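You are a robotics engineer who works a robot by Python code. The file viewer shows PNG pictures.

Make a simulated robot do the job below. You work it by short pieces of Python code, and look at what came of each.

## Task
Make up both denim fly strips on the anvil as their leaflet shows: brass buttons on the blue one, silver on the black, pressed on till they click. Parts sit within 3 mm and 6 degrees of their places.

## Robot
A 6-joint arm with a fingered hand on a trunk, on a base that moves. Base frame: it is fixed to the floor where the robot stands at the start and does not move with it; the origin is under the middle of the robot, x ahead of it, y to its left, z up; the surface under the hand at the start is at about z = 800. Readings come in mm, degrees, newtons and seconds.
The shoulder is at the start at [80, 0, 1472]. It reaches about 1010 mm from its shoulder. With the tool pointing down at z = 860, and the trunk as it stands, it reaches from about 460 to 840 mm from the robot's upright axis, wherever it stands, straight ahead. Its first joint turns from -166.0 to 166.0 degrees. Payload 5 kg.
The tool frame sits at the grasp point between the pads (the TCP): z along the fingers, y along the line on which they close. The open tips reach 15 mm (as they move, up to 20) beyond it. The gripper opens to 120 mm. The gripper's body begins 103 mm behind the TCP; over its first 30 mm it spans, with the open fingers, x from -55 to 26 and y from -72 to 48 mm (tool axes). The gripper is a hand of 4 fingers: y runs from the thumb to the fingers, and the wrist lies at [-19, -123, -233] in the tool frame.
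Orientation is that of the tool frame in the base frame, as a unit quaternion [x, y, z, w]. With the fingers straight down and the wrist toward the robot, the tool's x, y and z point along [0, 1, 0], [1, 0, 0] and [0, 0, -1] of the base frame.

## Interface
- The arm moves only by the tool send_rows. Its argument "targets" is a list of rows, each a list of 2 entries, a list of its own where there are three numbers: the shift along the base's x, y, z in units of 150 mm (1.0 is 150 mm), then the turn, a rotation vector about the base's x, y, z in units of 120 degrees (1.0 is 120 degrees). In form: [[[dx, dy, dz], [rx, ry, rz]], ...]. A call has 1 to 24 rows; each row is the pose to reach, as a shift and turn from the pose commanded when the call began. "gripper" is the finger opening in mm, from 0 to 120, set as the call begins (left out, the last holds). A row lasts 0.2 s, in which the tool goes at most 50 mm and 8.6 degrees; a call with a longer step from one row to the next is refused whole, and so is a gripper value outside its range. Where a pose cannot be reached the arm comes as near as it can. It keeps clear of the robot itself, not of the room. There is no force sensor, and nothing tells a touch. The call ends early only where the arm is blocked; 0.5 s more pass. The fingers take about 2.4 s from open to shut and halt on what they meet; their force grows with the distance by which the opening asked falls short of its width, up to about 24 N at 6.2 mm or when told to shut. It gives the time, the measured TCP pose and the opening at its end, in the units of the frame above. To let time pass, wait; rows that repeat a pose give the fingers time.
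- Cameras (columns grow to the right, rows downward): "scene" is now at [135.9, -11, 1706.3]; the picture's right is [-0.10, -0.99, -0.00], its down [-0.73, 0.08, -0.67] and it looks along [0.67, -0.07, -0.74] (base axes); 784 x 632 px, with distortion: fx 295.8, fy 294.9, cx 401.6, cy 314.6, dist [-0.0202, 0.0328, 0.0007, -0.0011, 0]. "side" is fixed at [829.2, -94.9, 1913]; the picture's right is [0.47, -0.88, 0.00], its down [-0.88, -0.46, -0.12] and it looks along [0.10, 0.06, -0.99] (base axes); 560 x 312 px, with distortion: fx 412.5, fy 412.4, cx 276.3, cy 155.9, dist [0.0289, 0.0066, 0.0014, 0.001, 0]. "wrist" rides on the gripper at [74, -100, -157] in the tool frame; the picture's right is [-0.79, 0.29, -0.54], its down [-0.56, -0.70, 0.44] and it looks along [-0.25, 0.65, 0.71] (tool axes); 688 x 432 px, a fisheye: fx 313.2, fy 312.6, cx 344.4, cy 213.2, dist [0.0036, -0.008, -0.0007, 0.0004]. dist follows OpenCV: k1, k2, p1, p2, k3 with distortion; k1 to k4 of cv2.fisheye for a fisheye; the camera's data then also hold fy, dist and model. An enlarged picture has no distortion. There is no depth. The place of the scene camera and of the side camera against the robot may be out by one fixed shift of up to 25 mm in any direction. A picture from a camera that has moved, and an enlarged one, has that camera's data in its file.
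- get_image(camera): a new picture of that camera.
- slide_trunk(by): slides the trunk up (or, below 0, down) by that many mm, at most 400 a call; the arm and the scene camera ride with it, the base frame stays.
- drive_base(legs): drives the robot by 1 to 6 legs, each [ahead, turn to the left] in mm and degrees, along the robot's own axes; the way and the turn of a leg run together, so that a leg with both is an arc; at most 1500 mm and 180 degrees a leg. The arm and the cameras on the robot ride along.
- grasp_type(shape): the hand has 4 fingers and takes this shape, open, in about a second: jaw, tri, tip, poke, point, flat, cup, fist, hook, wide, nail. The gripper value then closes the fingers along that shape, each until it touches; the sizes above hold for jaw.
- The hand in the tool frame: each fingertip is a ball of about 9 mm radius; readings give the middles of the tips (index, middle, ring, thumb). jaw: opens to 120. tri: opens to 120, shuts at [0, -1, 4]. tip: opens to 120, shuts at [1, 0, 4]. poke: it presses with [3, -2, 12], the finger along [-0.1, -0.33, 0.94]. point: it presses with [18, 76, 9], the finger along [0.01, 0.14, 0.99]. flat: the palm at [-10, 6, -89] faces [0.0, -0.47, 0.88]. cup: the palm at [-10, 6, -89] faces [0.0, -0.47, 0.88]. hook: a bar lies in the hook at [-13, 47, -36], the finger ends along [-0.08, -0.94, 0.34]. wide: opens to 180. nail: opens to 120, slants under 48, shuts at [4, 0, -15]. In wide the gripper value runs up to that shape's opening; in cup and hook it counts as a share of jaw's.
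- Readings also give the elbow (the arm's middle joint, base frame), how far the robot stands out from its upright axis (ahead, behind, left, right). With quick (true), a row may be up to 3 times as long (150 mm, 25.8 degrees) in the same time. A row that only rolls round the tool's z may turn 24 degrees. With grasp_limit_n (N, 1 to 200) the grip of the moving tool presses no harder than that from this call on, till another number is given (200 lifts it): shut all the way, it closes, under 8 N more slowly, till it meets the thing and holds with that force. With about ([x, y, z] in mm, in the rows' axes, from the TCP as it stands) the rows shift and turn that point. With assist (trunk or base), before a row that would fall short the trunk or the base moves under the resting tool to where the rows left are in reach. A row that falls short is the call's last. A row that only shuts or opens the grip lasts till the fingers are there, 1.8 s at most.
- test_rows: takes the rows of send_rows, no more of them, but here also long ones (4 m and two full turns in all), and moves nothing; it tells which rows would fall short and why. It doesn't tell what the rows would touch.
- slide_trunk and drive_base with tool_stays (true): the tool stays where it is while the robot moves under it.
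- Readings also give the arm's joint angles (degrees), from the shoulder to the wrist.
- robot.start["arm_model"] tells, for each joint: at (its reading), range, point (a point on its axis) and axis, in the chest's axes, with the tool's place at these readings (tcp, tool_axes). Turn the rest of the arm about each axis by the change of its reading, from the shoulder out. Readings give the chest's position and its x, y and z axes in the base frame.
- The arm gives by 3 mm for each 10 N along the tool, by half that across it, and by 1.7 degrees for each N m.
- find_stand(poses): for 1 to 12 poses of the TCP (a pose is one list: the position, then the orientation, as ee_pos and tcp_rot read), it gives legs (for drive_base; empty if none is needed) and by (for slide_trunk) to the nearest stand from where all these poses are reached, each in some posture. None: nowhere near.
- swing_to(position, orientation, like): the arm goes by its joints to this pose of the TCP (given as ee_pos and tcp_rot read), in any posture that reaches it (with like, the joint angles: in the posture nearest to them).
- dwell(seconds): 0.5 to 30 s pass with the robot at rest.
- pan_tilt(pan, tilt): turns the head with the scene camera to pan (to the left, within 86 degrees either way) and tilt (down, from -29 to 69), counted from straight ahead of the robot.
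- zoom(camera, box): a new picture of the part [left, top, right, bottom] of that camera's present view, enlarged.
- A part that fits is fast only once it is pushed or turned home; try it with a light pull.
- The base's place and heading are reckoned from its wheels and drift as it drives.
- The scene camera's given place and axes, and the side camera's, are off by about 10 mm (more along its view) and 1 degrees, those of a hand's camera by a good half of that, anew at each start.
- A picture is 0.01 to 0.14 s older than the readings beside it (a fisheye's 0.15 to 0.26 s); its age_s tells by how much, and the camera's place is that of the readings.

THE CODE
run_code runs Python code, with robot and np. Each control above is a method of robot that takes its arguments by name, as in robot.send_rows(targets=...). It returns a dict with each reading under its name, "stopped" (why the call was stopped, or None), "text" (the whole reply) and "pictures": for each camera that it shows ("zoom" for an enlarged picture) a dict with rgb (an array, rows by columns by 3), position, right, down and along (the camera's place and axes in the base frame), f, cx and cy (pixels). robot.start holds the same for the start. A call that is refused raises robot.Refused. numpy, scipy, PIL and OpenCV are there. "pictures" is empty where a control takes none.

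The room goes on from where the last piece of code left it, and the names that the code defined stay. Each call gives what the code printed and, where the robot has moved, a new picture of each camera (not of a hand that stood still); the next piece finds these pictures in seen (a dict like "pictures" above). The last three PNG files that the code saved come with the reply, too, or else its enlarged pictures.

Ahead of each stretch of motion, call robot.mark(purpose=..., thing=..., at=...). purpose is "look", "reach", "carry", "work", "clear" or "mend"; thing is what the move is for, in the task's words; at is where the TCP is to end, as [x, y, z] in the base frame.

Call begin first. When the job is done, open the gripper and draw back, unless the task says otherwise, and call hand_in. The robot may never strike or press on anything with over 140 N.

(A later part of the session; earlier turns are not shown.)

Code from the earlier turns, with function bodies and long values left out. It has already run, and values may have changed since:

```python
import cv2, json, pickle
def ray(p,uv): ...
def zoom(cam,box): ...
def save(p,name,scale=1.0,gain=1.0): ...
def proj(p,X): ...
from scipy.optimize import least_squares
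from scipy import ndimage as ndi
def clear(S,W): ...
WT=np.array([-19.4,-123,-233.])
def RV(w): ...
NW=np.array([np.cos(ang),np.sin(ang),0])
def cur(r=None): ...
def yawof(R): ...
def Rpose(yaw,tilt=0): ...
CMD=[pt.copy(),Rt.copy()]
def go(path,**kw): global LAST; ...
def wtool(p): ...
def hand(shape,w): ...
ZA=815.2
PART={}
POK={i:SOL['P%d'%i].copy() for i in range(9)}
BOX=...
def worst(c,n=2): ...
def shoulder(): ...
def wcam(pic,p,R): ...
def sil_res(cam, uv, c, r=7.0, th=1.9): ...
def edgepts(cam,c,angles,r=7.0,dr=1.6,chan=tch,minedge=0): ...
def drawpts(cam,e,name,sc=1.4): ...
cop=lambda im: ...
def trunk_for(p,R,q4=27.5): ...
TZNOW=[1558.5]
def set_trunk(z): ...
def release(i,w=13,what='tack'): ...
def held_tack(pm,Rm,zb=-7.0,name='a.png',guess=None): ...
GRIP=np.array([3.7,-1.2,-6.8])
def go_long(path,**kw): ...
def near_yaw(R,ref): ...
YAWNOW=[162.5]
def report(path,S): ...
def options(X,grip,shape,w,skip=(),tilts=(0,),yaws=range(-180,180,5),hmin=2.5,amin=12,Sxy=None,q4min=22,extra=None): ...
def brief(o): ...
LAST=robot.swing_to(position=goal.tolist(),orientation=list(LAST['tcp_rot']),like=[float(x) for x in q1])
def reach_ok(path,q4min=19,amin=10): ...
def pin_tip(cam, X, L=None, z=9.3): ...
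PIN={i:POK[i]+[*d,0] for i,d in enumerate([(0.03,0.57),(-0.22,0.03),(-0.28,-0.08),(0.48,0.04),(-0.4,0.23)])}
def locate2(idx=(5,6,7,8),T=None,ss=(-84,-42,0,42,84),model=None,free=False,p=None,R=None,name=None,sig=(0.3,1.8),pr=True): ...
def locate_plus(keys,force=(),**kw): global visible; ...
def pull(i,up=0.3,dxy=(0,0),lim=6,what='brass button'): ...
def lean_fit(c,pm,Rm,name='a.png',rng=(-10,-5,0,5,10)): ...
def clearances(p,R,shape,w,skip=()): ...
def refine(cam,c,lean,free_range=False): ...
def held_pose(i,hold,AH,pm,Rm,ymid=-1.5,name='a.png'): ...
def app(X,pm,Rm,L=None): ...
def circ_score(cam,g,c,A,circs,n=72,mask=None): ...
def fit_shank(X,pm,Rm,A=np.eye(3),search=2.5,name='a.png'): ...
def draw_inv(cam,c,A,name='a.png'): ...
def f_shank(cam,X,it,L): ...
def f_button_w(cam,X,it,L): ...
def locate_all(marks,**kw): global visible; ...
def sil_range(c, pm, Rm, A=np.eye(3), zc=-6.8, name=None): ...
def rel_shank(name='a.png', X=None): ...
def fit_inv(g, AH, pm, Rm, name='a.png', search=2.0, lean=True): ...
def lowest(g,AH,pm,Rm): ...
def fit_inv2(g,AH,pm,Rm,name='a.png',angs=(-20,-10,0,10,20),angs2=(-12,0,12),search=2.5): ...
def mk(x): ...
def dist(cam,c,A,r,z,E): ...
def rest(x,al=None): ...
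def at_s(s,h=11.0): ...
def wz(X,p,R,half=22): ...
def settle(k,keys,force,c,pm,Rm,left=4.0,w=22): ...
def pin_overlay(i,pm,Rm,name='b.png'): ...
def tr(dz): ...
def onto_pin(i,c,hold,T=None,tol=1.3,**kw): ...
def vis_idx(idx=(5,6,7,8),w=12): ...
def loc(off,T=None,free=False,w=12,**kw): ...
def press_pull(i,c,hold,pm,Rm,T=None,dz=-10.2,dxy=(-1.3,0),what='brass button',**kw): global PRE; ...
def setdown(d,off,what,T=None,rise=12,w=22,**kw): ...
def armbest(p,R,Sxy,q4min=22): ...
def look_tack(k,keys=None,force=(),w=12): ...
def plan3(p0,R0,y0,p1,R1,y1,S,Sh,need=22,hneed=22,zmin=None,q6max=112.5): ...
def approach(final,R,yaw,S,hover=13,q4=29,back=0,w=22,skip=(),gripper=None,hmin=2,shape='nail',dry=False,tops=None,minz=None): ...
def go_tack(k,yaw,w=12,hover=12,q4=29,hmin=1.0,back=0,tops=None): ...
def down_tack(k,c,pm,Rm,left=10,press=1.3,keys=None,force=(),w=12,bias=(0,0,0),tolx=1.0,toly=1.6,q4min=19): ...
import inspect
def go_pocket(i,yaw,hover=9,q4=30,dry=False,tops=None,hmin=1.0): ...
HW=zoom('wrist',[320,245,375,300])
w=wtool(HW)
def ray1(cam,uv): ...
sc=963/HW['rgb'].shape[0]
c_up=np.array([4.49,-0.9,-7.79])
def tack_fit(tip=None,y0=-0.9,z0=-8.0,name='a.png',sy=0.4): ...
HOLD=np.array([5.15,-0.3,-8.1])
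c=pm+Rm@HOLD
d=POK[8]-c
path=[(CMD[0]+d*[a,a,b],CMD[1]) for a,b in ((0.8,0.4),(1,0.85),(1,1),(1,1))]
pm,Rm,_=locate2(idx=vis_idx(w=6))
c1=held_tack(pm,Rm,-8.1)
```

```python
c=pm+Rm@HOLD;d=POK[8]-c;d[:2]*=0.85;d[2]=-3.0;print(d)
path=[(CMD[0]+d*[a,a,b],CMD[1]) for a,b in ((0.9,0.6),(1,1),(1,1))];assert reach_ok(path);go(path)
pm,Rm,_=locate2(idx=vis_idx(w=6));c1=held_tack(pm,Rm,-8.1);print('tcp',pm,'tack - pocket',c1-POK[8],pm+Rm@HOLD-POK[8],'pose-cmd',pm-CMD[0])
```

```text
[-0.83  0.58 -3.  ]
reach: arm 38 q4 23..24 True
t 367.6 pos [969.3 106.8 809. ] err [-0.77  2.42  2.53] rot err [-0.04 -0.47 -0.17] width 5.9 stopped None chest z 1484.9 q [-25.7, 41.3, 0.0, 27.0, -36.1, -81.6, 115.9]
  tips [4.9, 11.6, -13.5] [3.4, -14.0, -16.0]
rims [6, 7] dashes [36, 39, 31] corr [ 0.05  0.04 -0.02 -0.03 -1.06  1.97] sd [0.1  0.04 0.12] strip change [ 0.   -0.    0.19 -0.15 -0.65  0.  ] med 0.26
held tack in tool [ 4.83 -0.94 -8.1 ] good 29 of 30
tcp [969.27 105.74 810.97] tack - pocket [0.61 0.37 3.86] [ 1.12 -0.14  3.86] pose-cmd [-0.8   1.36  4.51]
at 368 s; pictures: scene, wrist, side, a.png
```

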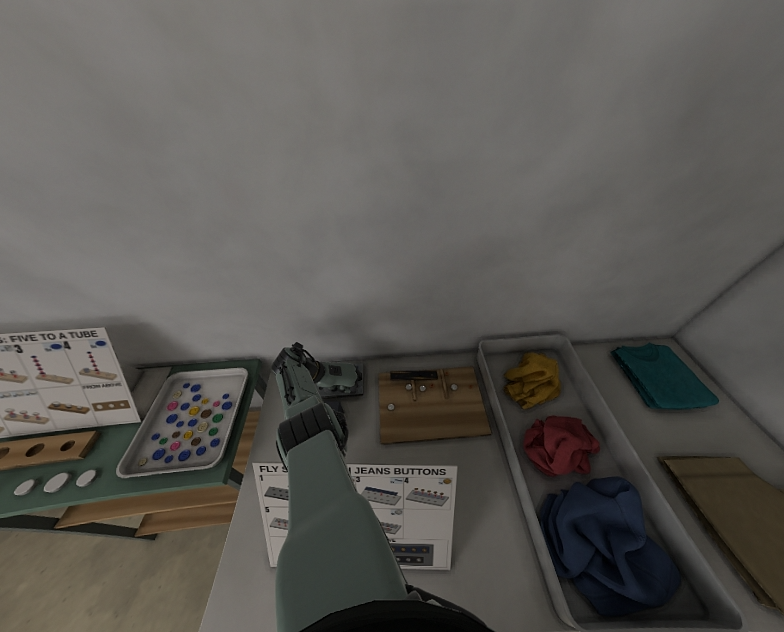

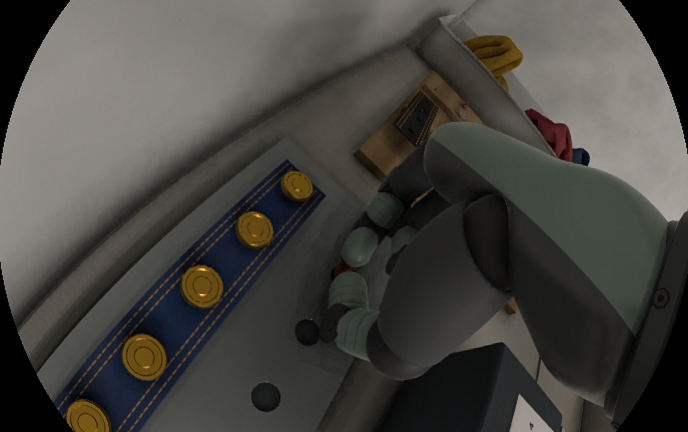

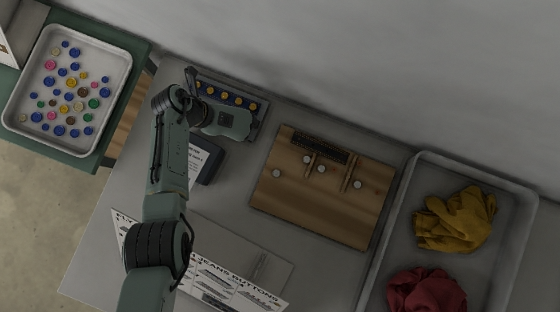

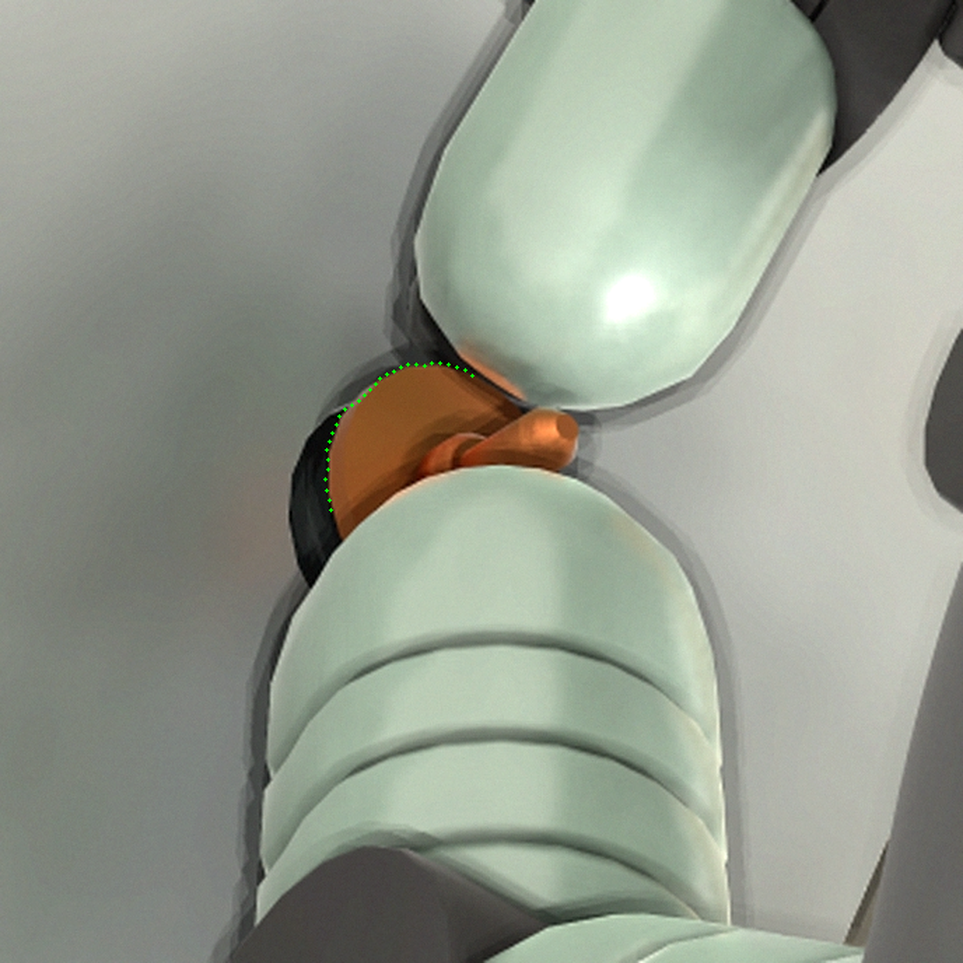

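```python
tr(ZA-7-pm[2])
pm,Rm,_=locate2(idx=vis_idx(w=6));c1=held_tack(pm,Rm,-7.7);print('tcp',pm,'tack - pocket',c1-POK[8],'pose-cmd',pm-CMD[0],LAST['fingertips'])
```

```text
trunk -2.8 pos [969.3, 106.9, 808.0] err [-0.77  2.52  4.33] chest z 1481.3 q [-25.7, 41.1, 0.0, 27.8, -36.1, -82.0, 115.6] None
rims [6, 7] dashes [35, 39, 29] corr [-0.01 -0.02 -0.01 -0.49 -0.85 -0.13] sd [0.1  0.04 0.12] strip change [ 0.   -0.    0.25 -0.16 -0.67  0.  ] med 0.21
held tack in tool [ 4.74 -0.84 -7.69] good 29 of 30
tcp [968.81 106.05 807.87] tack - pocket [0.09 0.57 0.35] pose-cmd [-1.26  1.67  4.2 ] [[4.5, 11.2, -15.0], [-11.2, -3.3, -67.7], [-33.4, -6.3, -76.0], [3.4, -15.3, -15.8]]
at 368 s; pictures: scene, wrist, side, a.png
```

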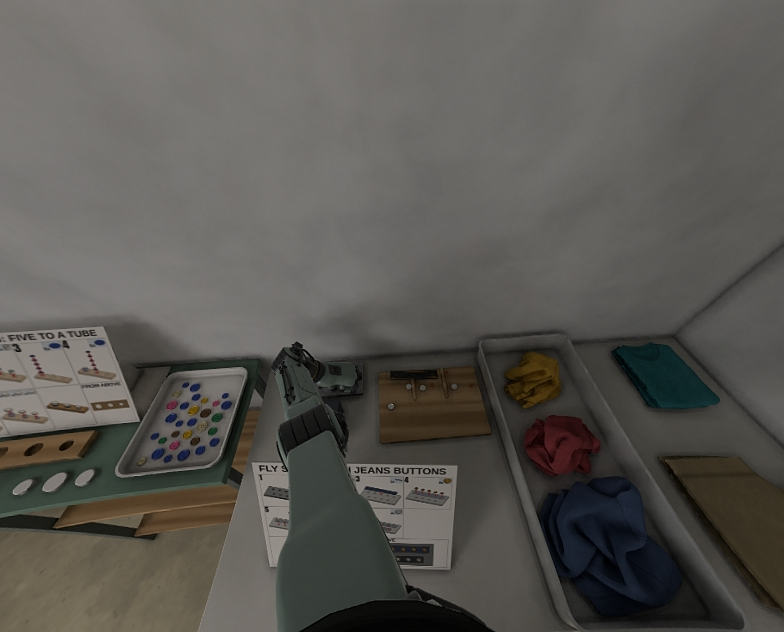

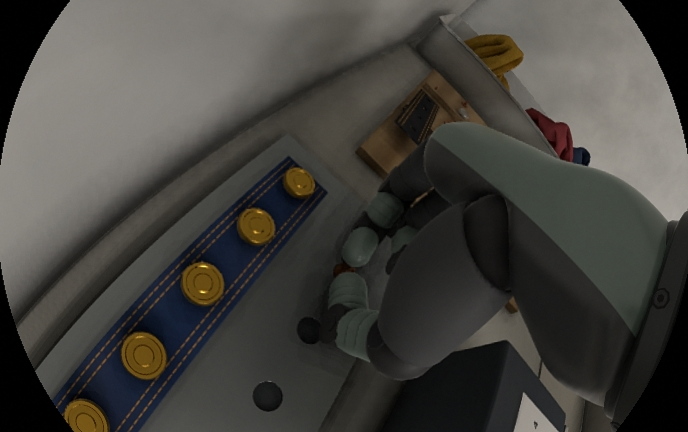

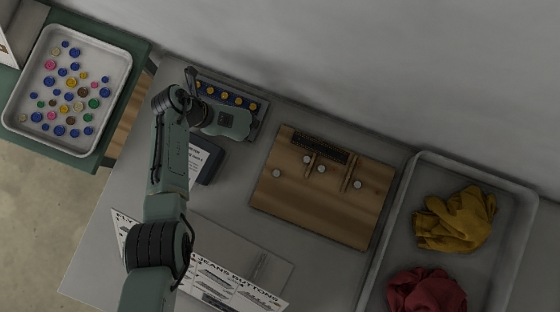

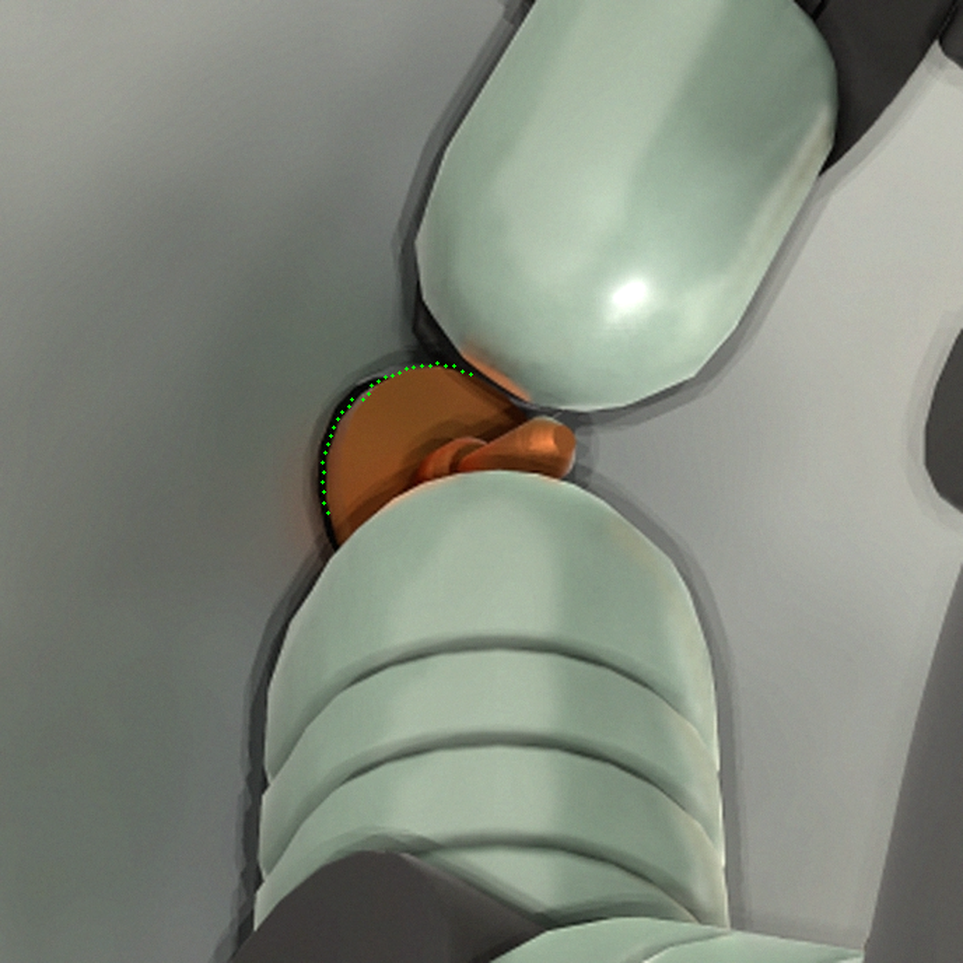

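```python
release(8,w=14)
pm,Rm,_=locate2(idx=vis_idx(w=14))
def see_set(i,pm,Rm):
    cam=wcam(wz(POK[i]+[0,0,3],pm,Rm,22),pm,Rm);im=np.clip(cam['rgb']*2.0,0,255).astype(np.uint8).copy();th=np.radians(np.arange(0,360,10))
    for r,z,col in ((7.55,0,(0,255,0)),(0.7,9.3,(0,255,255))):
        for u in proj(cam,POK[i]+np.c_[r*np.cos(th),r*np.sin(th),z+0*th]): cv2.circle(im,(int(u[0]),int(u[1])),1,col,-1)
    save(im,'a.png',1.3);c,s=pin_tip(cam,POK[i]);print('pin tip - pocket',c-POK[i],s);return c
c=see_set(8,pm,Rm)
```

```text
t 370.1 pos [969.  107.  808.1] err [-1.07  2.62  4.43] rot err [-0.04 -0.47 -0.17] width 14.9 stopped None chest z 1481.4 q [-25.7, 41.1, 0.0, 27.7, -36.1, -81.9, 115.6]
  tips [4.5, 16.1, -14.5] [3.0, -18.6, -16.1]
rims [6, 7] dashes [35, 39, 29] corr [ 0.06 -0.09  0.01 -0.14 -0.51 -0.33] sd [0.11 0.04 0.12] strip change [ 0.   -0.    0.23 -0.15 -0.65  0.  ] med 0.21
pin tip - pocket [0.36 0.36 0.  ] 0.7442490160654291
at 370 s; pictures: scene, wrist, side, a.png
```

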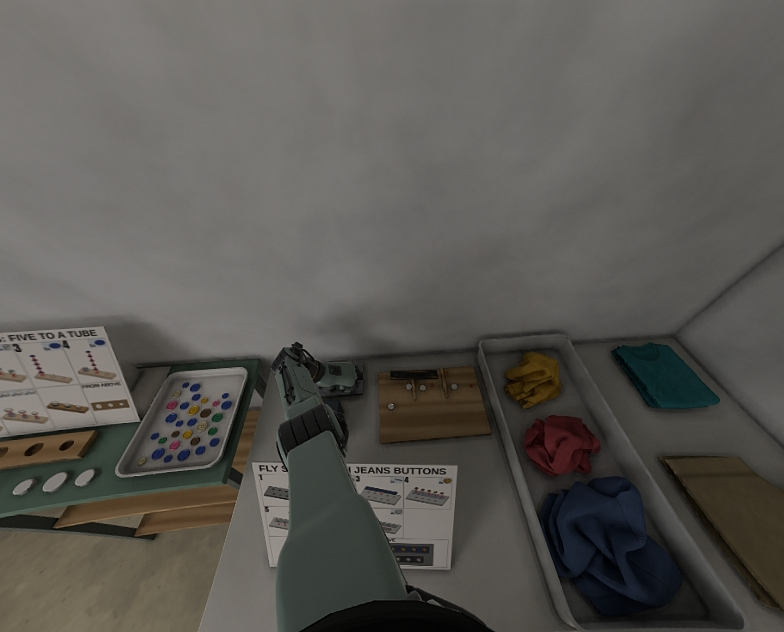

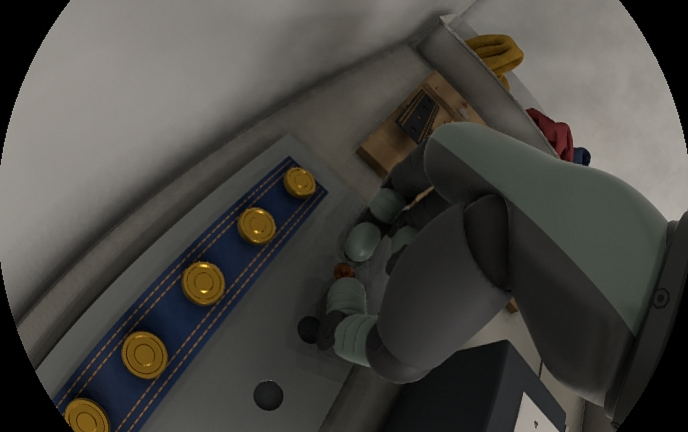

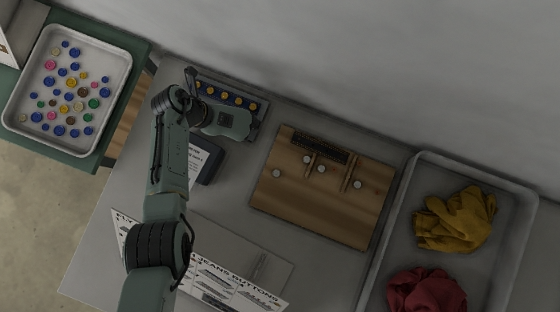

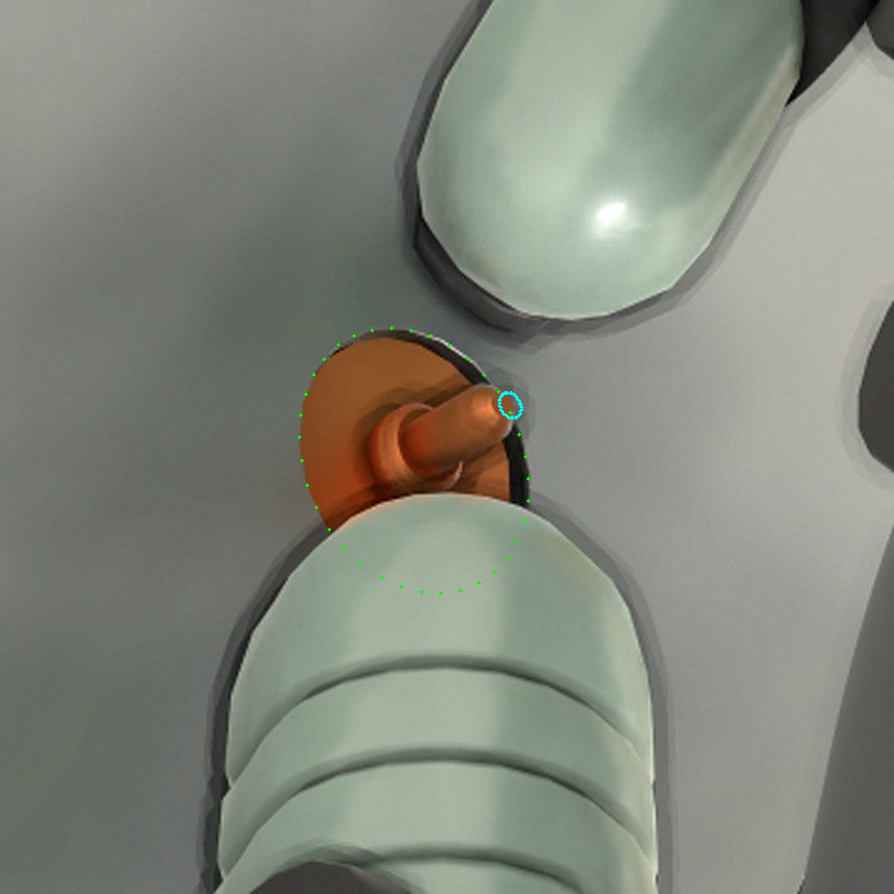

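```python
PIN[8]=c.copy()
for k in ('T5','T6','T7'): print(k,brief(options(PART[k],GRIP,'nail',12,skip=(k,),yaws=range(-180,180,4),hmin=-1.0,amin=8,q4min=24)))
print(PART,BOX.keys())
```

```text
T5 
   tilt 0: -140(tub2 a56 z1380) 32(tub-1 a56 z1524)
T6 
   tilt 0: 0(rib2-1 a34 z1558) 4(rib20 a40 z1558) 8(rib21 a49 z1558) 12(S32 a39 z1548) 16(rib21 a51 z1548) 20(rib2-0 a48 z1540)
T7 
   tilt 0: -120(blac-1 a50 z1452) -116(rib2-1 a58 z1468) 76(rib2-1 a35 z1476)
{'T5': array([ 987.58, -314.78,  811.4 ]), 'T6': array([1035.34, -235.55,  811.4 ]), 'T7': array([ 986.51, -184.  ,  811.4 ]), 'S1': array([ 974.55, -105.4 ,  811.4 ]), 'S2': array([ 971.54, -151.61,  811.4 ]), 'S3': array([ 979.76, -257.09,  811.4 ]), 'S0': array([902.19, -50.39, 811.4 ])} dict_keys(['rib1', 'rib2', 'box', 'tub', 'black'])
at 370 s; pictures: none, as the robot has not moved
```

```python
out=[]
for w_ in (12,10):
  for yaw in list(range(-132,-104,2))+list(range(60,92,2)):
    R=Rpose(yaw,0)
    for bx in (-1,0,1):
        for by in (-1,0,1):
            p=PART['T7']-R@(GRIP+[bx,by,0]);cl=clearances(p,R,'nail',w_,('T7',));v=sorted(cl.items(),key=lambda kv:kv[1])[:3]
            out.append((v[0][1],w_,yaw,bx,by,[(k,round(float(x),1)) for k,x in v]))
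out.sort(key=lambda o:-o[0])
for o in out[:10]: print(o)
for o in [o for o in out if o[1]==12][:6]: print(o)
for o in [o for o in out if o[3]==0 and o[4]==0][:6]: print(o)
print(BOX['rib2'],BOX['black'],BOX['rib1'])
```

```text
(np.float64(0.23451984492215594), 10, -114, 1, 1, [('rib2', 0.2), ('black', 0.5), ('S2', 4.8)])
(np.float64(0.04519470529173297), 10, -116, 1, 1, [('black', 0.0), ('rib2', 0.7), ('S2', 5.6)])
(np.float64(0.031391367908408796), 10, -116, 1, 0, [('rib2', 0.0), ('black', 0.3), ('S2', 5.6)])
(np.float64(-0.06748869838832228), 10, -118, 1, 0, [('black', -0.1), ('rib2', 0.5), ('S2', 6.3)])
(np.float64(-0.11326007592535348), 10, -118, 1, -1, [('rib2', -0.1), ('black', 0.2), ('S2', 6.3)])
(np.float64(-0.11376906775453222), 10, -120, 1, -1, [('black', -0.1), ('rib2', 0.4), ('wall', 5.9)])
(np.float64(-0.15026039823179893), 10, -114, 0, 1, [('rib2', -0.2), ('black', 0.2), ('S2', 5.8)])
(np.float64(-0.17433733936251095), 10, -112, 1, 1, [('rib2', -0.2), ('black', 0.8), ('S2', 4.0)])
(np.float64(-0.1915120520087008), 10, -116, 0, 1, [('black', -0.2), ('rib2', 0.3), ('S2', 6.5)])
(np.float64(-0.2272220379029104), 12, -116, 1, 1, [('black', -0.2), ('rib2', 0.0), ('S2', 5.6)])
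(np.float64(-0.2272220379029104), 12, -116, 1, 1, [('black', -0.2), ('rib2', 0.0), ('S2', 5.6)])
(np.float64(-0.31614713835628194), 12, -118, 1, 0, [('black', -0.3), ('rib2', -0.1), ('S2', 6.4)])
(np.float64(-0.3370535463869935), 12, -120, 1, -1, [('black', -0.3), ('rib2', -0.2), ('wall', 5.9)])
(np.float64(-0.410312086077564), 12, -114, 1, 1, [('rib2', -0.4), ('black', 0.2), ('S2', 4.8)])
(np.float64(-0.4305837127781782), 12, -116, 0, 1, [('black', -0.4), ('rib2', -0.4), ('S2', 6.6)])
(np.float64(-0.470390005041164), 12, -122, 1, -1, [('black', -0.5), ('rib2', 0.4), ('wall', 4.7)])
(np.float64(-0.24587503807408062), 10, -118, 0, 0, [('black', -0.2), ('rib2', 0.1), ('wall', 5.8)])
(np.float64(-0.3687517674090195), 10, -116, 0, 0, [('rib2', -0.4), ('black', 0.1), ('S2', 6.5)])
(np.float64(-0.4245930619597651), 10, -120, 0, 0, [('black', -0.4), ('rib2', 0.6), ('wall', 4.5)])
(np.float64(-0.529147824418903), 12, -118, 0, 0, [('rib2', -0.5), ('black', -0.5), ('wall', 5.8)])
(np.float64(-0.6863536519411451), 12, -120, 0, 0, [('black', -0.7), ('rib2', -0.0), ('wall', 4.5)])
(np.float64(-0.6999999999999318), 10, 76, 0, 0, [('rib2', -0.7), ('black', -0.4), ('S2', 3.1)])
((941, -230.5), (1050, -218), 4, 819.8) (array([1009.78,  -41.93,  830.24]), array([1028.62, -202.86,  813.7 ]), 17.9, np.float64(830.2387964082321), np.float64(813.6977373648483)) ((929, -126.5), (1038, -113.5), 4, 819.8)
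at 370 s; pictures: none, as the robot has not moved
```

```python
src=inspect.getsource(approach)
def approach(final,R,yaw,S,hover=13,q4=29,back=0,w=22,skip=(),gripper=None,hmin=2,shape='nail',dry=False,tops=None,pre=0):
    hp=final+[0,0,hover]-back*NW;zt=trunk_for(hp,R,q4);best=None;z0=TZNOW[0]
    for zr in (tops or sorted({min(1558.5,max(z0,zt)+u) for u in (0,35,70,110,200)})):
        up=zr-z0;up=0 if up<3 else up;zr=z0+up;drop=max(zr-zt,0);drop=0 if drop<6 else drop;pr=max(pre-up,0)
        Sh=np.array([*shoulder()[:2],zr]);path,pen=plan3(CMD[0]+[0,0,up+pr],CMD[1],near_yaw(CMD[1],YAWNOW[0]),hp+[0,0,drop],R,yaw,S,Sh)
        if not drop: path.append(path[-1])
        n0=0
        if pr: path=[(CMD[0]+[0,0,up+pr*a],CMD[1]) for a in (0.4,1)]+path;n0=2
        W=np.array([p+R_@WT for p,R_ in path]);c_,q4_,fd=clear(np.broadcast_to(Sh,W.shape),W)
        cl=[min(clearances(p,R_,shape,w,skip).items(),key=lambda kv:kv[1]) for p,R_ in path];v=np.array([x[1] for x in cl]);j=int(v.argmin())
        mid=v[3+n0:-4].min() if len(v)>8+n0 else 99;ok=c_.min()>13 and q4_.min()>19 and v.min()>hmin and mid>min(10,v[-1]+3,v[0]+3) and pen<60
        print('  trunk %.0f'%zr,'rows',len(path),'arm %.0f'%c_.min(),(j,cl[j][0],round(float(v[j]),1)),'mid %.0f'%mid,'drop %.0f'%drop,ok)
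        if ok: best=(up,zr,drop,path,Sh,n0);break
    assert best,'no path'
    up,zr,drop,path,Sh,n0=best;a=clear(Sh-[0,0,drop],hp+R@WT)[:2];print('hover arm',np.round(a),'final',worst(clearances(final,R,shape,w,skip),3));assert a[0]>10
    if dry: return path,Sh
    if up: set_trunk(zr)
    rp=report(path[n0:],S);print(rp);assert rp[1]>10 and min(rp[2])>1.5
    go_long(path,**({} if gripper is None else dict(gripper=gripper)));YAWNOW[0]=yaw
    if drop: set_trunk(TZNOW[0]-drop)
def go_tack(k,yaw,w=12,hover=12,q4=31,hmin=1.0,back=0,tops=None,pre=15,dry=False):
    R=Rpose(yaw,0);final=PART[k]-R@GRIP
    if not dry: robot.mark(purpose='reach',thing='tack on the board',at=final.tolist())
    return approach(final,R,yaw,hand('nail',w),hover=hover,q4=q4,w=w,skip=(k,),gripper=w,hmin=hmin,back=back,tops=tops,pre=pre,dry=dry)
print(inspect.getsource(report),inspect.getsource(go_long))
path,Sh=go_tack('T7',-118,w=10,dry=True)
for p,R in path: print(p,round(yawof(R)))
```

```text
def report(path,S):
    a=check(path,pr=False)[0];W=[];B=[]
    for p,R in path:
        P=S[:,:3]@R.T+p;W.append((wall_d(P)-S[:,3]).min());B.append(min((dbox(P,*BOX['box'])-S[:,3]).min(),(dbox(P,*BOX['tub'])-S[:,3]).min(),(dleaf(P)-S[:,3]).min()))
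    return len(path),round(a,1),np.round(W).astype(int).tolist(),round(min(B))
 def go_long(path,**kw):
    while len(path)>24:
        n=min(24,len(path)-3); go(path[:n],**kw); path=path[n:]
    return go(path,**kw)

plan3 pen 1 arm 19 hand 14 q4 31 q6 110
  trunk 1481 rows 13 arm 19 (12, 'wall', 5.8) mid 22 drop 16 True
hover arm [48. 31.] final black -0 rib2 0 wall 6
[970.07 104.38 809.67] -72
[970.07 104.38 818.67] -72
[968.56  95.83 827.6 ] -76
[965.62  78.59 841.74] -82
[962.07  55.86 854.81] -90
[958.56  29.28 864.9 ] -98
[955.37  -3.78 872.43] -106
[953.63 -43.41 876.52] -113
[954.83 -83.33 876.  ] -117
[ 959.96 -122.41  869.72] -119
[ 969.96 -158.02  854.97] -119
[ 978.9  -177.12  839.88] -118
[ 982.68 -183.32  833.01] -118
at 370 s; pictures: none, as the robot has not moved
```

```python
OFF=np.array([-1.8,1.3,3.4])
def go_tack(k,yaw,w=12,hover=12,q4=31,hmin=1.0,back=0,tops=None,pre=15,dry=False):
    R=Rpose(yaw,0);final=PART[k]-R@GRIP
    if not dry: robot.mark(purpose='reach',thing='tack on the board',at=final.tolist())
    return approach(final-OFF*[0.7,0.7,0],R,yaw,hand('nail',w),hover=hover,q4=q4,w=w,skip=(k,),gripper=w,hmin=hmin,back=back,tops=tops,pre=pre,dry=dry)
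go_tack('T7',-118,w=10,hover=11,q4=33)
pm,Rm,c=look_tack('T7',w=10)
```

```text
plan3 pen 1 arm 19 hand 13 q4 33 q6 110
  trunk 1481 rows 13 arm 19 (12, 'wall', 4.7) mid 22 drop 23 True
hover arm [42. 33.] final rib2 -1 black -0 wall 5
(11, 19.0, [43, 36, 29, 24, 22, 22, 22, 21, 15, 8, 5], 41)
t 373.2 pos [ 984.8 -183.4  842.3] err [0.86 0.83 3.41] rot err [-0.11  0.03 -0.13] width 9.6 stopped None chest z 1481.4 q [3.3, 40.9, 0.0, 34.5, -30.7, -96.6, 125.1]
  tips [4.8, 14.8, -13.7] [2.6, -16.0, -15.8]
trunk -23.3 pos [983.9, -184.4, 820.0] err [-0.04 -0.17  4.41] chest z 1457.2 q [3.3, 40.5, 0.0, 35.4, -30.8, -97.1, 124.9] None
locate n 4 of 4 corr [ 0.13 -0.    0.04 -1.2   1.56 -1.74] sd [0.19 0.13 0.24] rms 0.49
tack - map [ 3.02 -1.97  0.  ] False in tool [ 7.48 -0.46  6.88] pose - cmd [-1.23  1.4   2.67] to go [  3.    -2.46 -13.67]
at 374 s; pictures: scene, wrist, side, b.png, a.png
```

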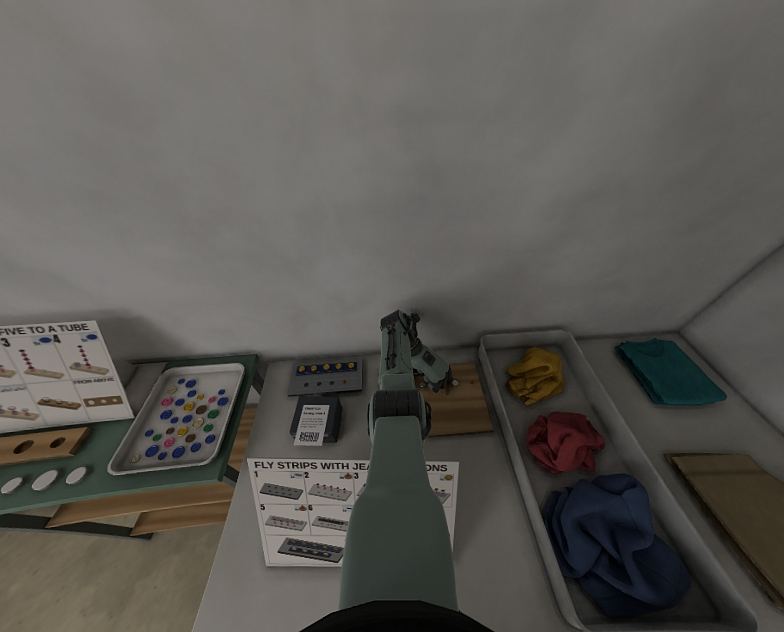

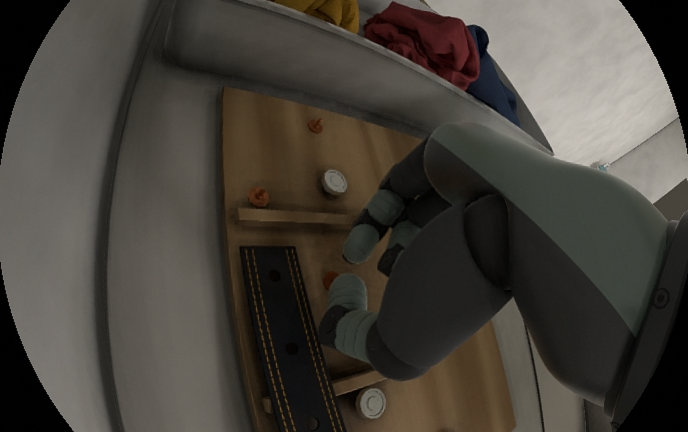

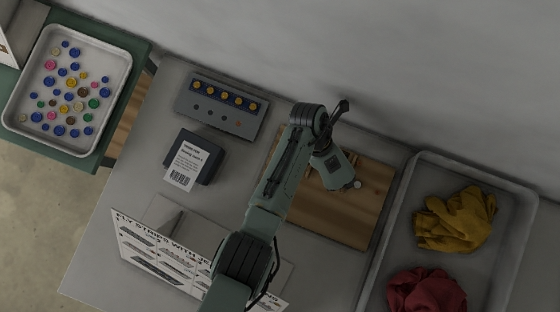

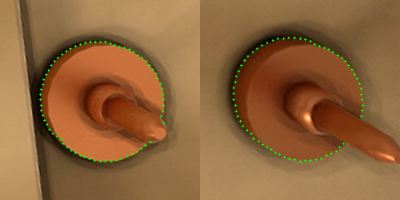

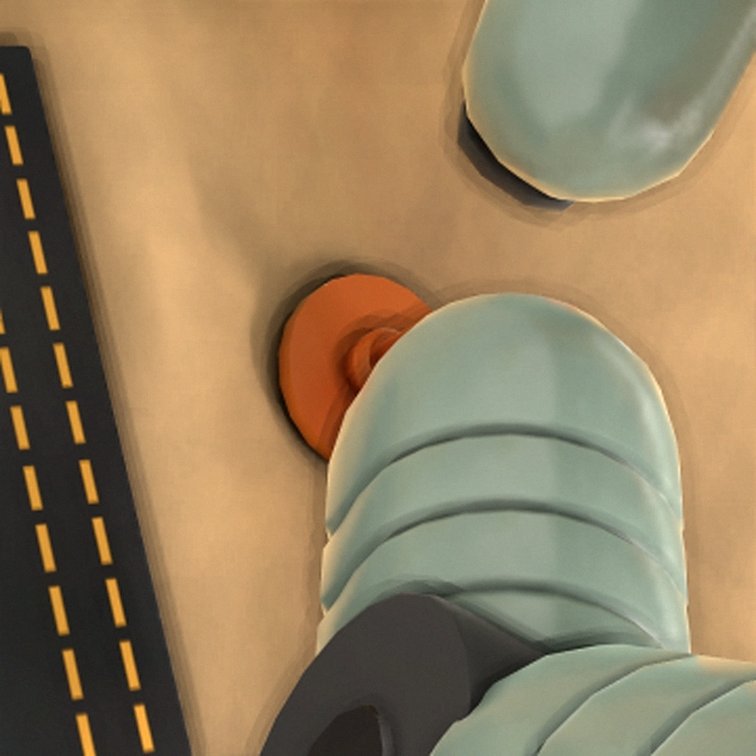

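```python
def tack_arc(c0,pm,Rm,name='a.png'):
    w=wcam(wz(c0+[0,0,2],pm,Rm,26),pm,Rm);c0=c0.copy()
    for dr in (2.2,1.0,0.8):
        e=edgepts(w,c0+[0,0,0.9],yawof(Rm)+90-np.arange(-35,95,4.),r=7.2,dr=dr,chan=cop,minedge=12)
        f=least_squares(lambda c:sil_res(w,e,np.r_[c,c0[2]]),c0[:2],loss='cauchy',f_scale=0.15);c0=np.r_[f.x,c0[2]]
    if name: drawpts(w,e,name,1.2)
    return c0,int((np.abs(f.fun)<0.2).sum())
def look_tack(k,keys=None,force=(),w=12):
    pm,Rm=locate_plus([q for q in (PART if keys is None else keys) if q!=k],force=force,shape='nail',w=w,nmax=10)
    c,ok=tack_arc(PART[k],pm,Rm)
    print('tack - map',c-PART[k],ok,'in tool',(c-pm)@Rm,'pose - cmd',pm-CMD[0],'to go',(c-Rm@GRIP)-pm,'tips',LAST['fingertips'][0],LAST['fingertips'][3]);return pm,Rm,c
pm,Rm,c=look_tack('T7',w=10)
d=(c-Rm@GRIP)-pm;print(d@Rm,worst(clearances(pm+[0,0,d[2]],Rm,'nail',10,('T7',)),3))
```

```text
locate n 4 of 4 corr [ 0.14  0.02  0.03 -1.18  1.55 -1.72] sd [0.2  0.13 0.24] rms 0.51
tack - map [0.15 0.14 0.  ] 33 in tool [ 3.94 -0.96  6.89] pose - cmd [-1.21  1.39  2.69] to go [  0.11  -0.35 -13.68] tips [4.8, 14.8, -13.7] [2.6, -16.0, -15.8]
[ 0.24  0.24 13.69] black -0 rib2 1 wall 6
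at 374 s; pictures: b.png, a.png
```

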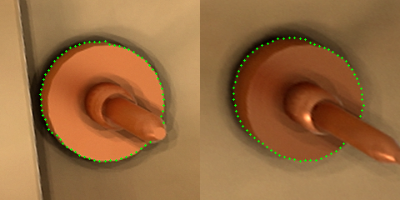

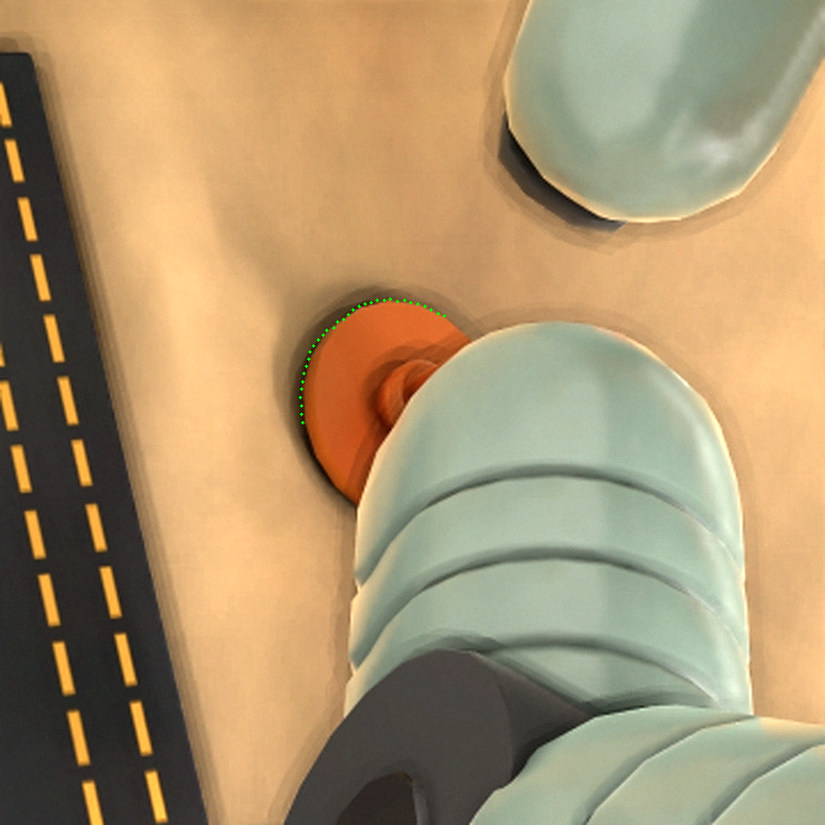

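```python
tr(d[2]-1.2);pm,Rm,c=look_tack('T7',w=10)
save(zoom('wrist',[270,190,420,370]),'c.png',1.3,1.8)
```

```text
trunk -14.9 pos [984.1, -182.8, 805.8] err [0.16 1.43 5.11] chest z 1442.0 q [3.3, 40.5, 0.0, 35.7, -30.7, -97.2, 124.7] None
locate n 4 of 4 corr [-0.08  0.35  0.11 -1.05  0.04 -1.21] sd [0.16 0.12 0.22] rms 0.45
tack - map [0.13 0.25 0.  ] 30 in tool [ 3.61 -0.78 -6.82] pose - cmd [-0.88  1.48  3.9 ] to go [-0.28 -0.32  0.02] tips [4.8, 14.8, -13.7] [2.6, -14.7, -15.6]
at 375 s; pictures: scene, wrist, side, b.png, a.png, c.png
```

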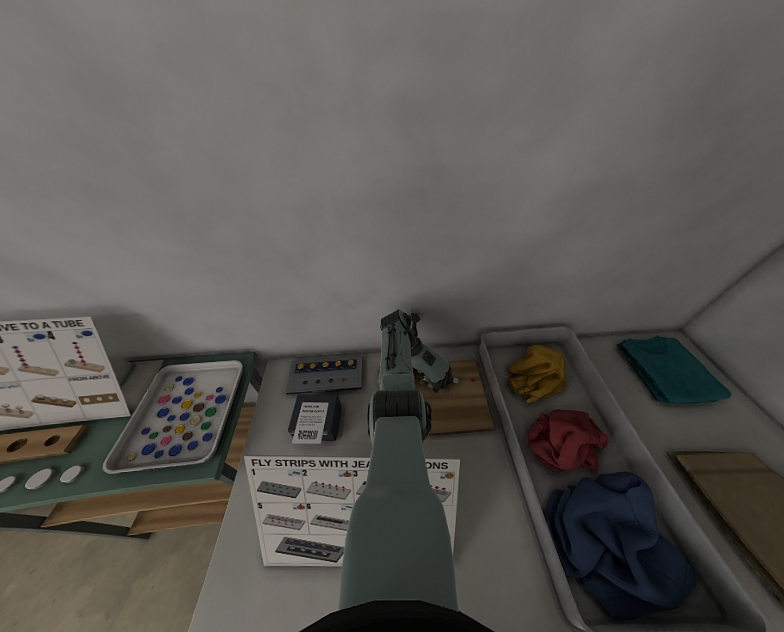

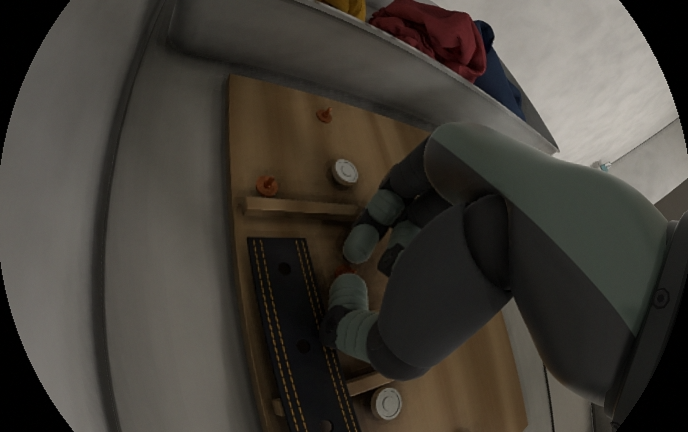

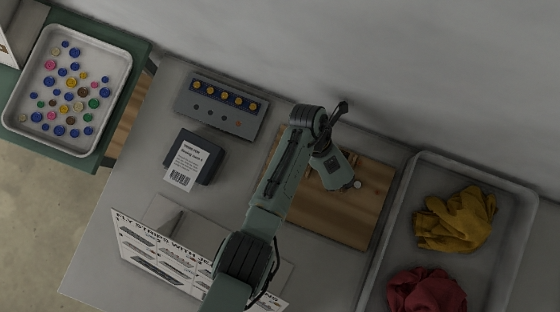

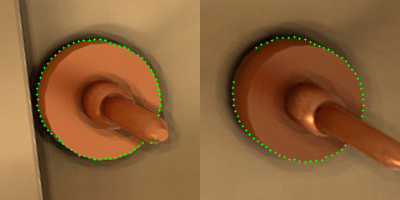

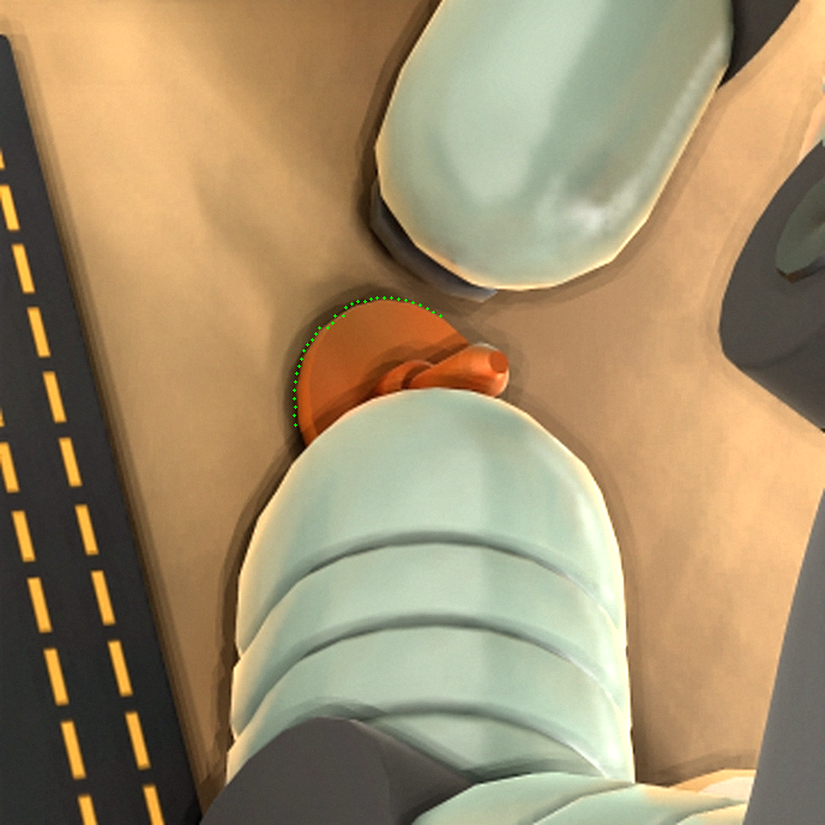

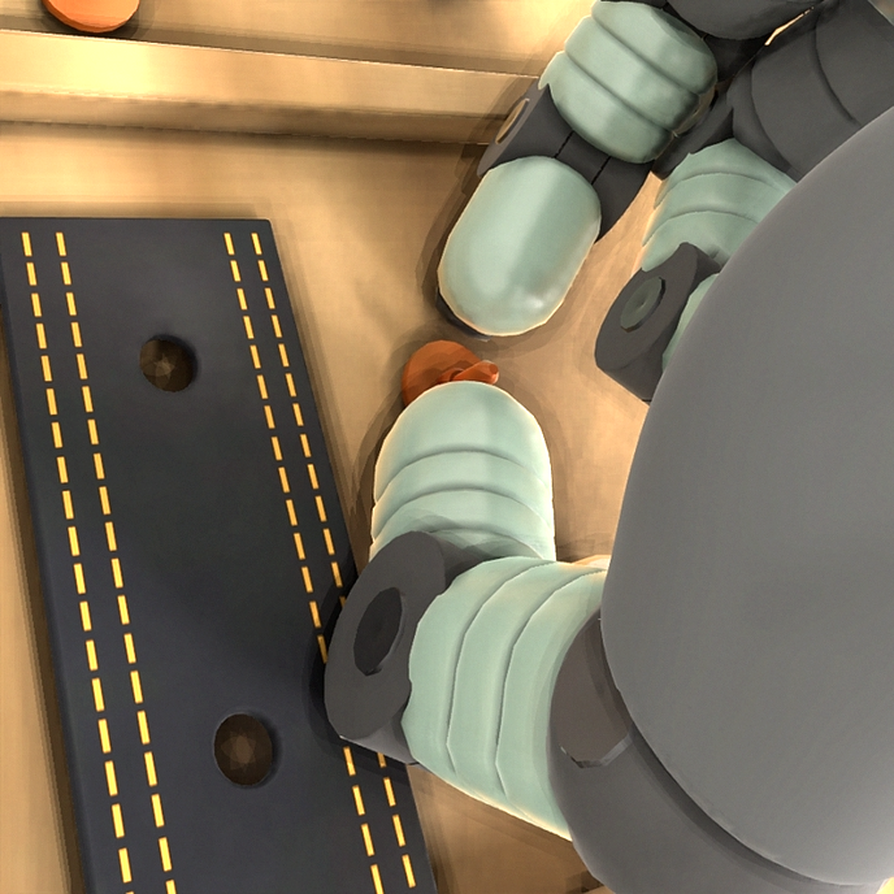

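```python
go([(CMD[0],CMD[1])],gripper=0,grasp_limit_n=5)
pm,Rm,c=look_tack('T7',w=6)
```

```text
t 376.0 pos [ 983.9 -182.7  805.3] err [-0.04  1.53  4.61] rot err [-0.03 -0.11 -0.13] width 6.6 stopped None chest z 1442.1 q [3.3, 40.4, 0.0, 35.7, -30.7, -97.1, 124.7]
  tips [5.0, 12.8, -14.4] [2.2, -14.5, -16.1]
locate n 4 of 4 corr [ 0.01  0.31  0.15 -1.53 -0.1  -1.22] sd [0.16 0.12 0.2 ] rms 0.36
tack - map [-0.4  -0.97  0.  ] 29 in tool [ 4.29  0.18 -7.34] pose - cmd [-1.56  1.43  3.38] to go [-0.12 -1.49  0.54] tips [5.0, 12.8, -14.4] [2.2, -14.5, -16.1]
at 376 s; pictures: scene, wrist, side, b.png, a.png
```

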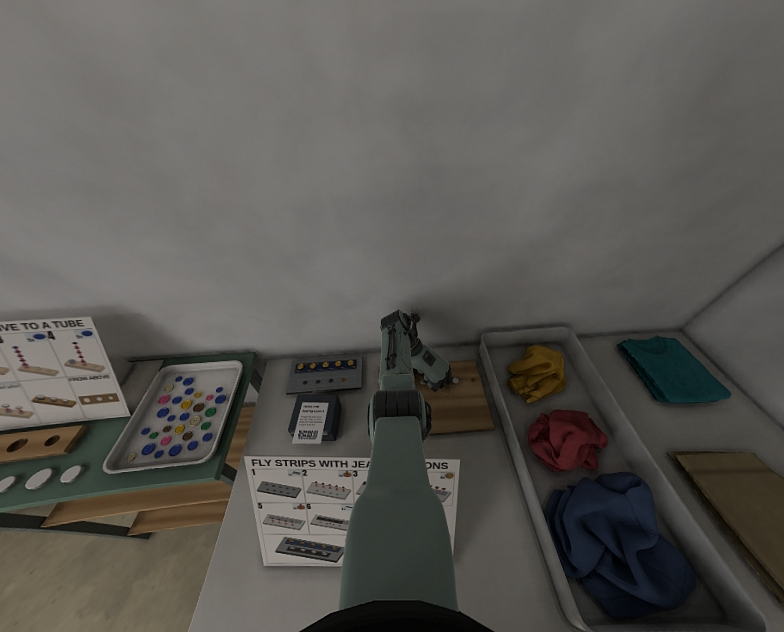

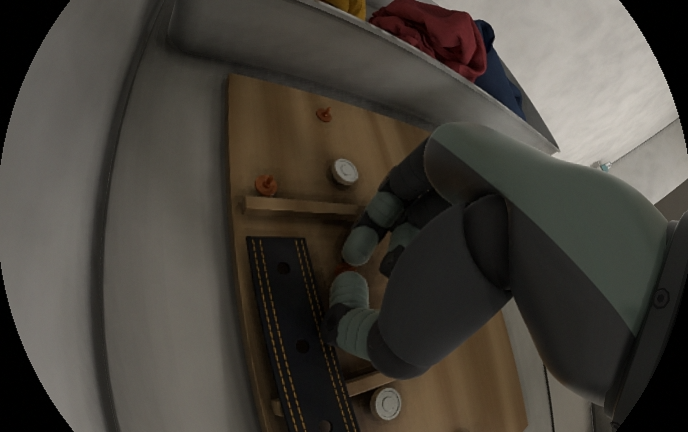

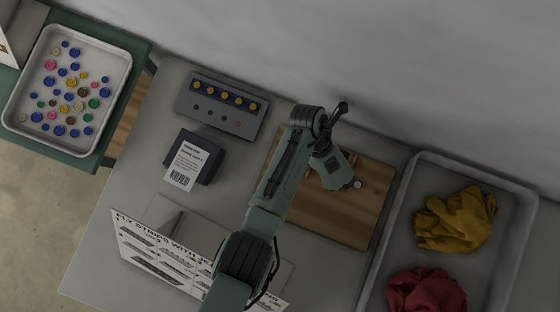

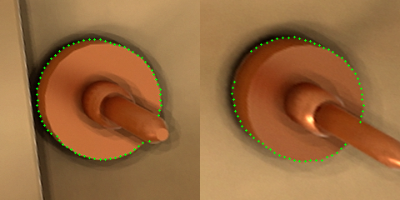

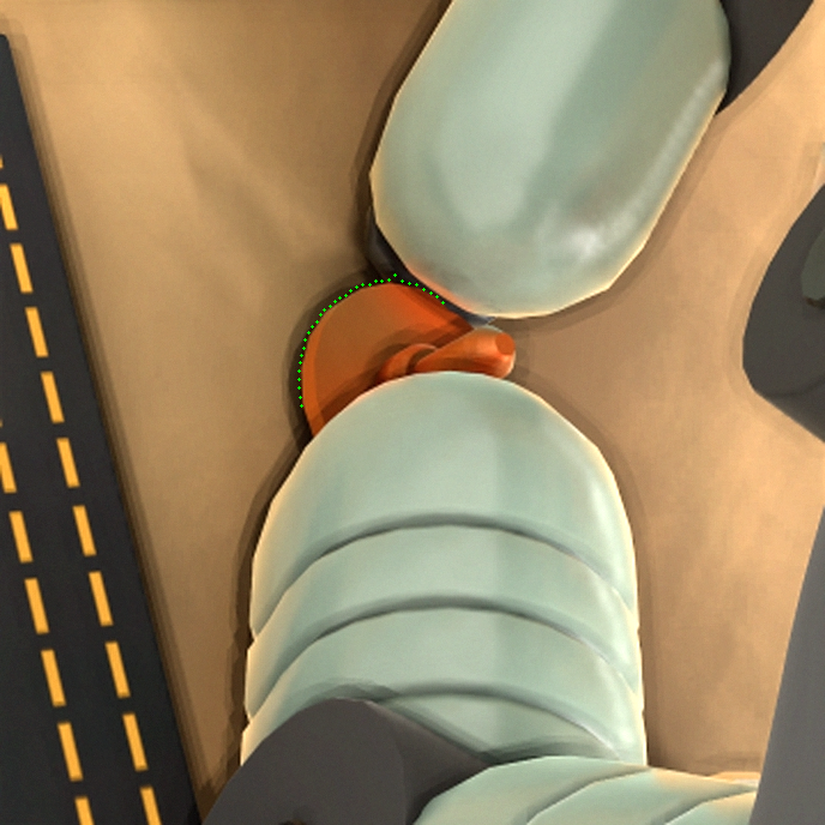

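```python
PART.pop('T7')
def go_pocket(i,yaw,hover=8,q4=33,dry=False,tops=None,hmin=1.0,pre=6):
    R=Rpose(yaw,0);final=POK[i]-R@HOLD;final[2]=ZA-7
    if not dry: robot.mark(purpose='carry',thing='tack to its place on the anvil',at=final.tolist())
    return approach(final-OFF*[0.8,1.1,0],R,yaw,hand('nail',6),hover=hover,q4=q4,w=6,hmin=hmin,dry=dry,tops=tops,pre=pre)
def lift_tack(i,dz=12):
    global HOLD
    robot.mark(purpose='carry',thing='tack to its place on the anvil',at=POK[i].tolist())
    tr(dz);p_,R_=cur();c=held_tack(p_,R_,zb=-7.6,name='a.png');HOLD=(c-p_)@R_;print('width',LAST['width']);return LAST['width']>4 and abs(HOLD[0]-4.5)<1.5 and abs(HOLD[1]+0.5)<1.5
ok=lift_tack(7);print(ok)
_=go_pocket(7,-76,dry=True)
```

```text
trunk 12.0 pos [985.0, -182.6, 816.5] err [1.06 1.63 3.81] chest z 1454.1 q [3.3, 40.6, 0.0, 35.2, -30.8, -96.9, 124.9] None
held tack in tool [ 4.3  -0.04 -7.59] good 30 of 30
width 6.6
True
plan3 pen 39 arm 18 hand 12 q4 33 q6 114
  trunk 1455 rows 15 arm 18 (0, 'wall', 4.7) mid 21 drop 18 True
hover arm [ 4. 33.] final P8 -1 P3 32 box 36
Traceback (most recent call last):
  File "code282", line 11, in <module>
    _=go_pocket(7,-76,dry=True)
  File "code282", line 5, in go_pocket
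    return approach(final-OFF*[0.8,1.1,0],R,yaw,hand('nail',6),hover=hover,q4=q4,w=6,hmin=hmin,dry=dry,tops=tops,pre=pre)
  File "code277", line 16, in approach
    up,zr,drop,path,Sh,n0=best;a=clear(Sh-[0,0,drop],hp+R@WT)[:2];print('hover arm',np.round(a),'final',worst(clearances(final,R,shape,w,skip),3));assert a[0]>10
                                                                                                                                                          ^^^^^^^
AssertionError
at 377 s; pictures: scene, wrist, side, a.png
```

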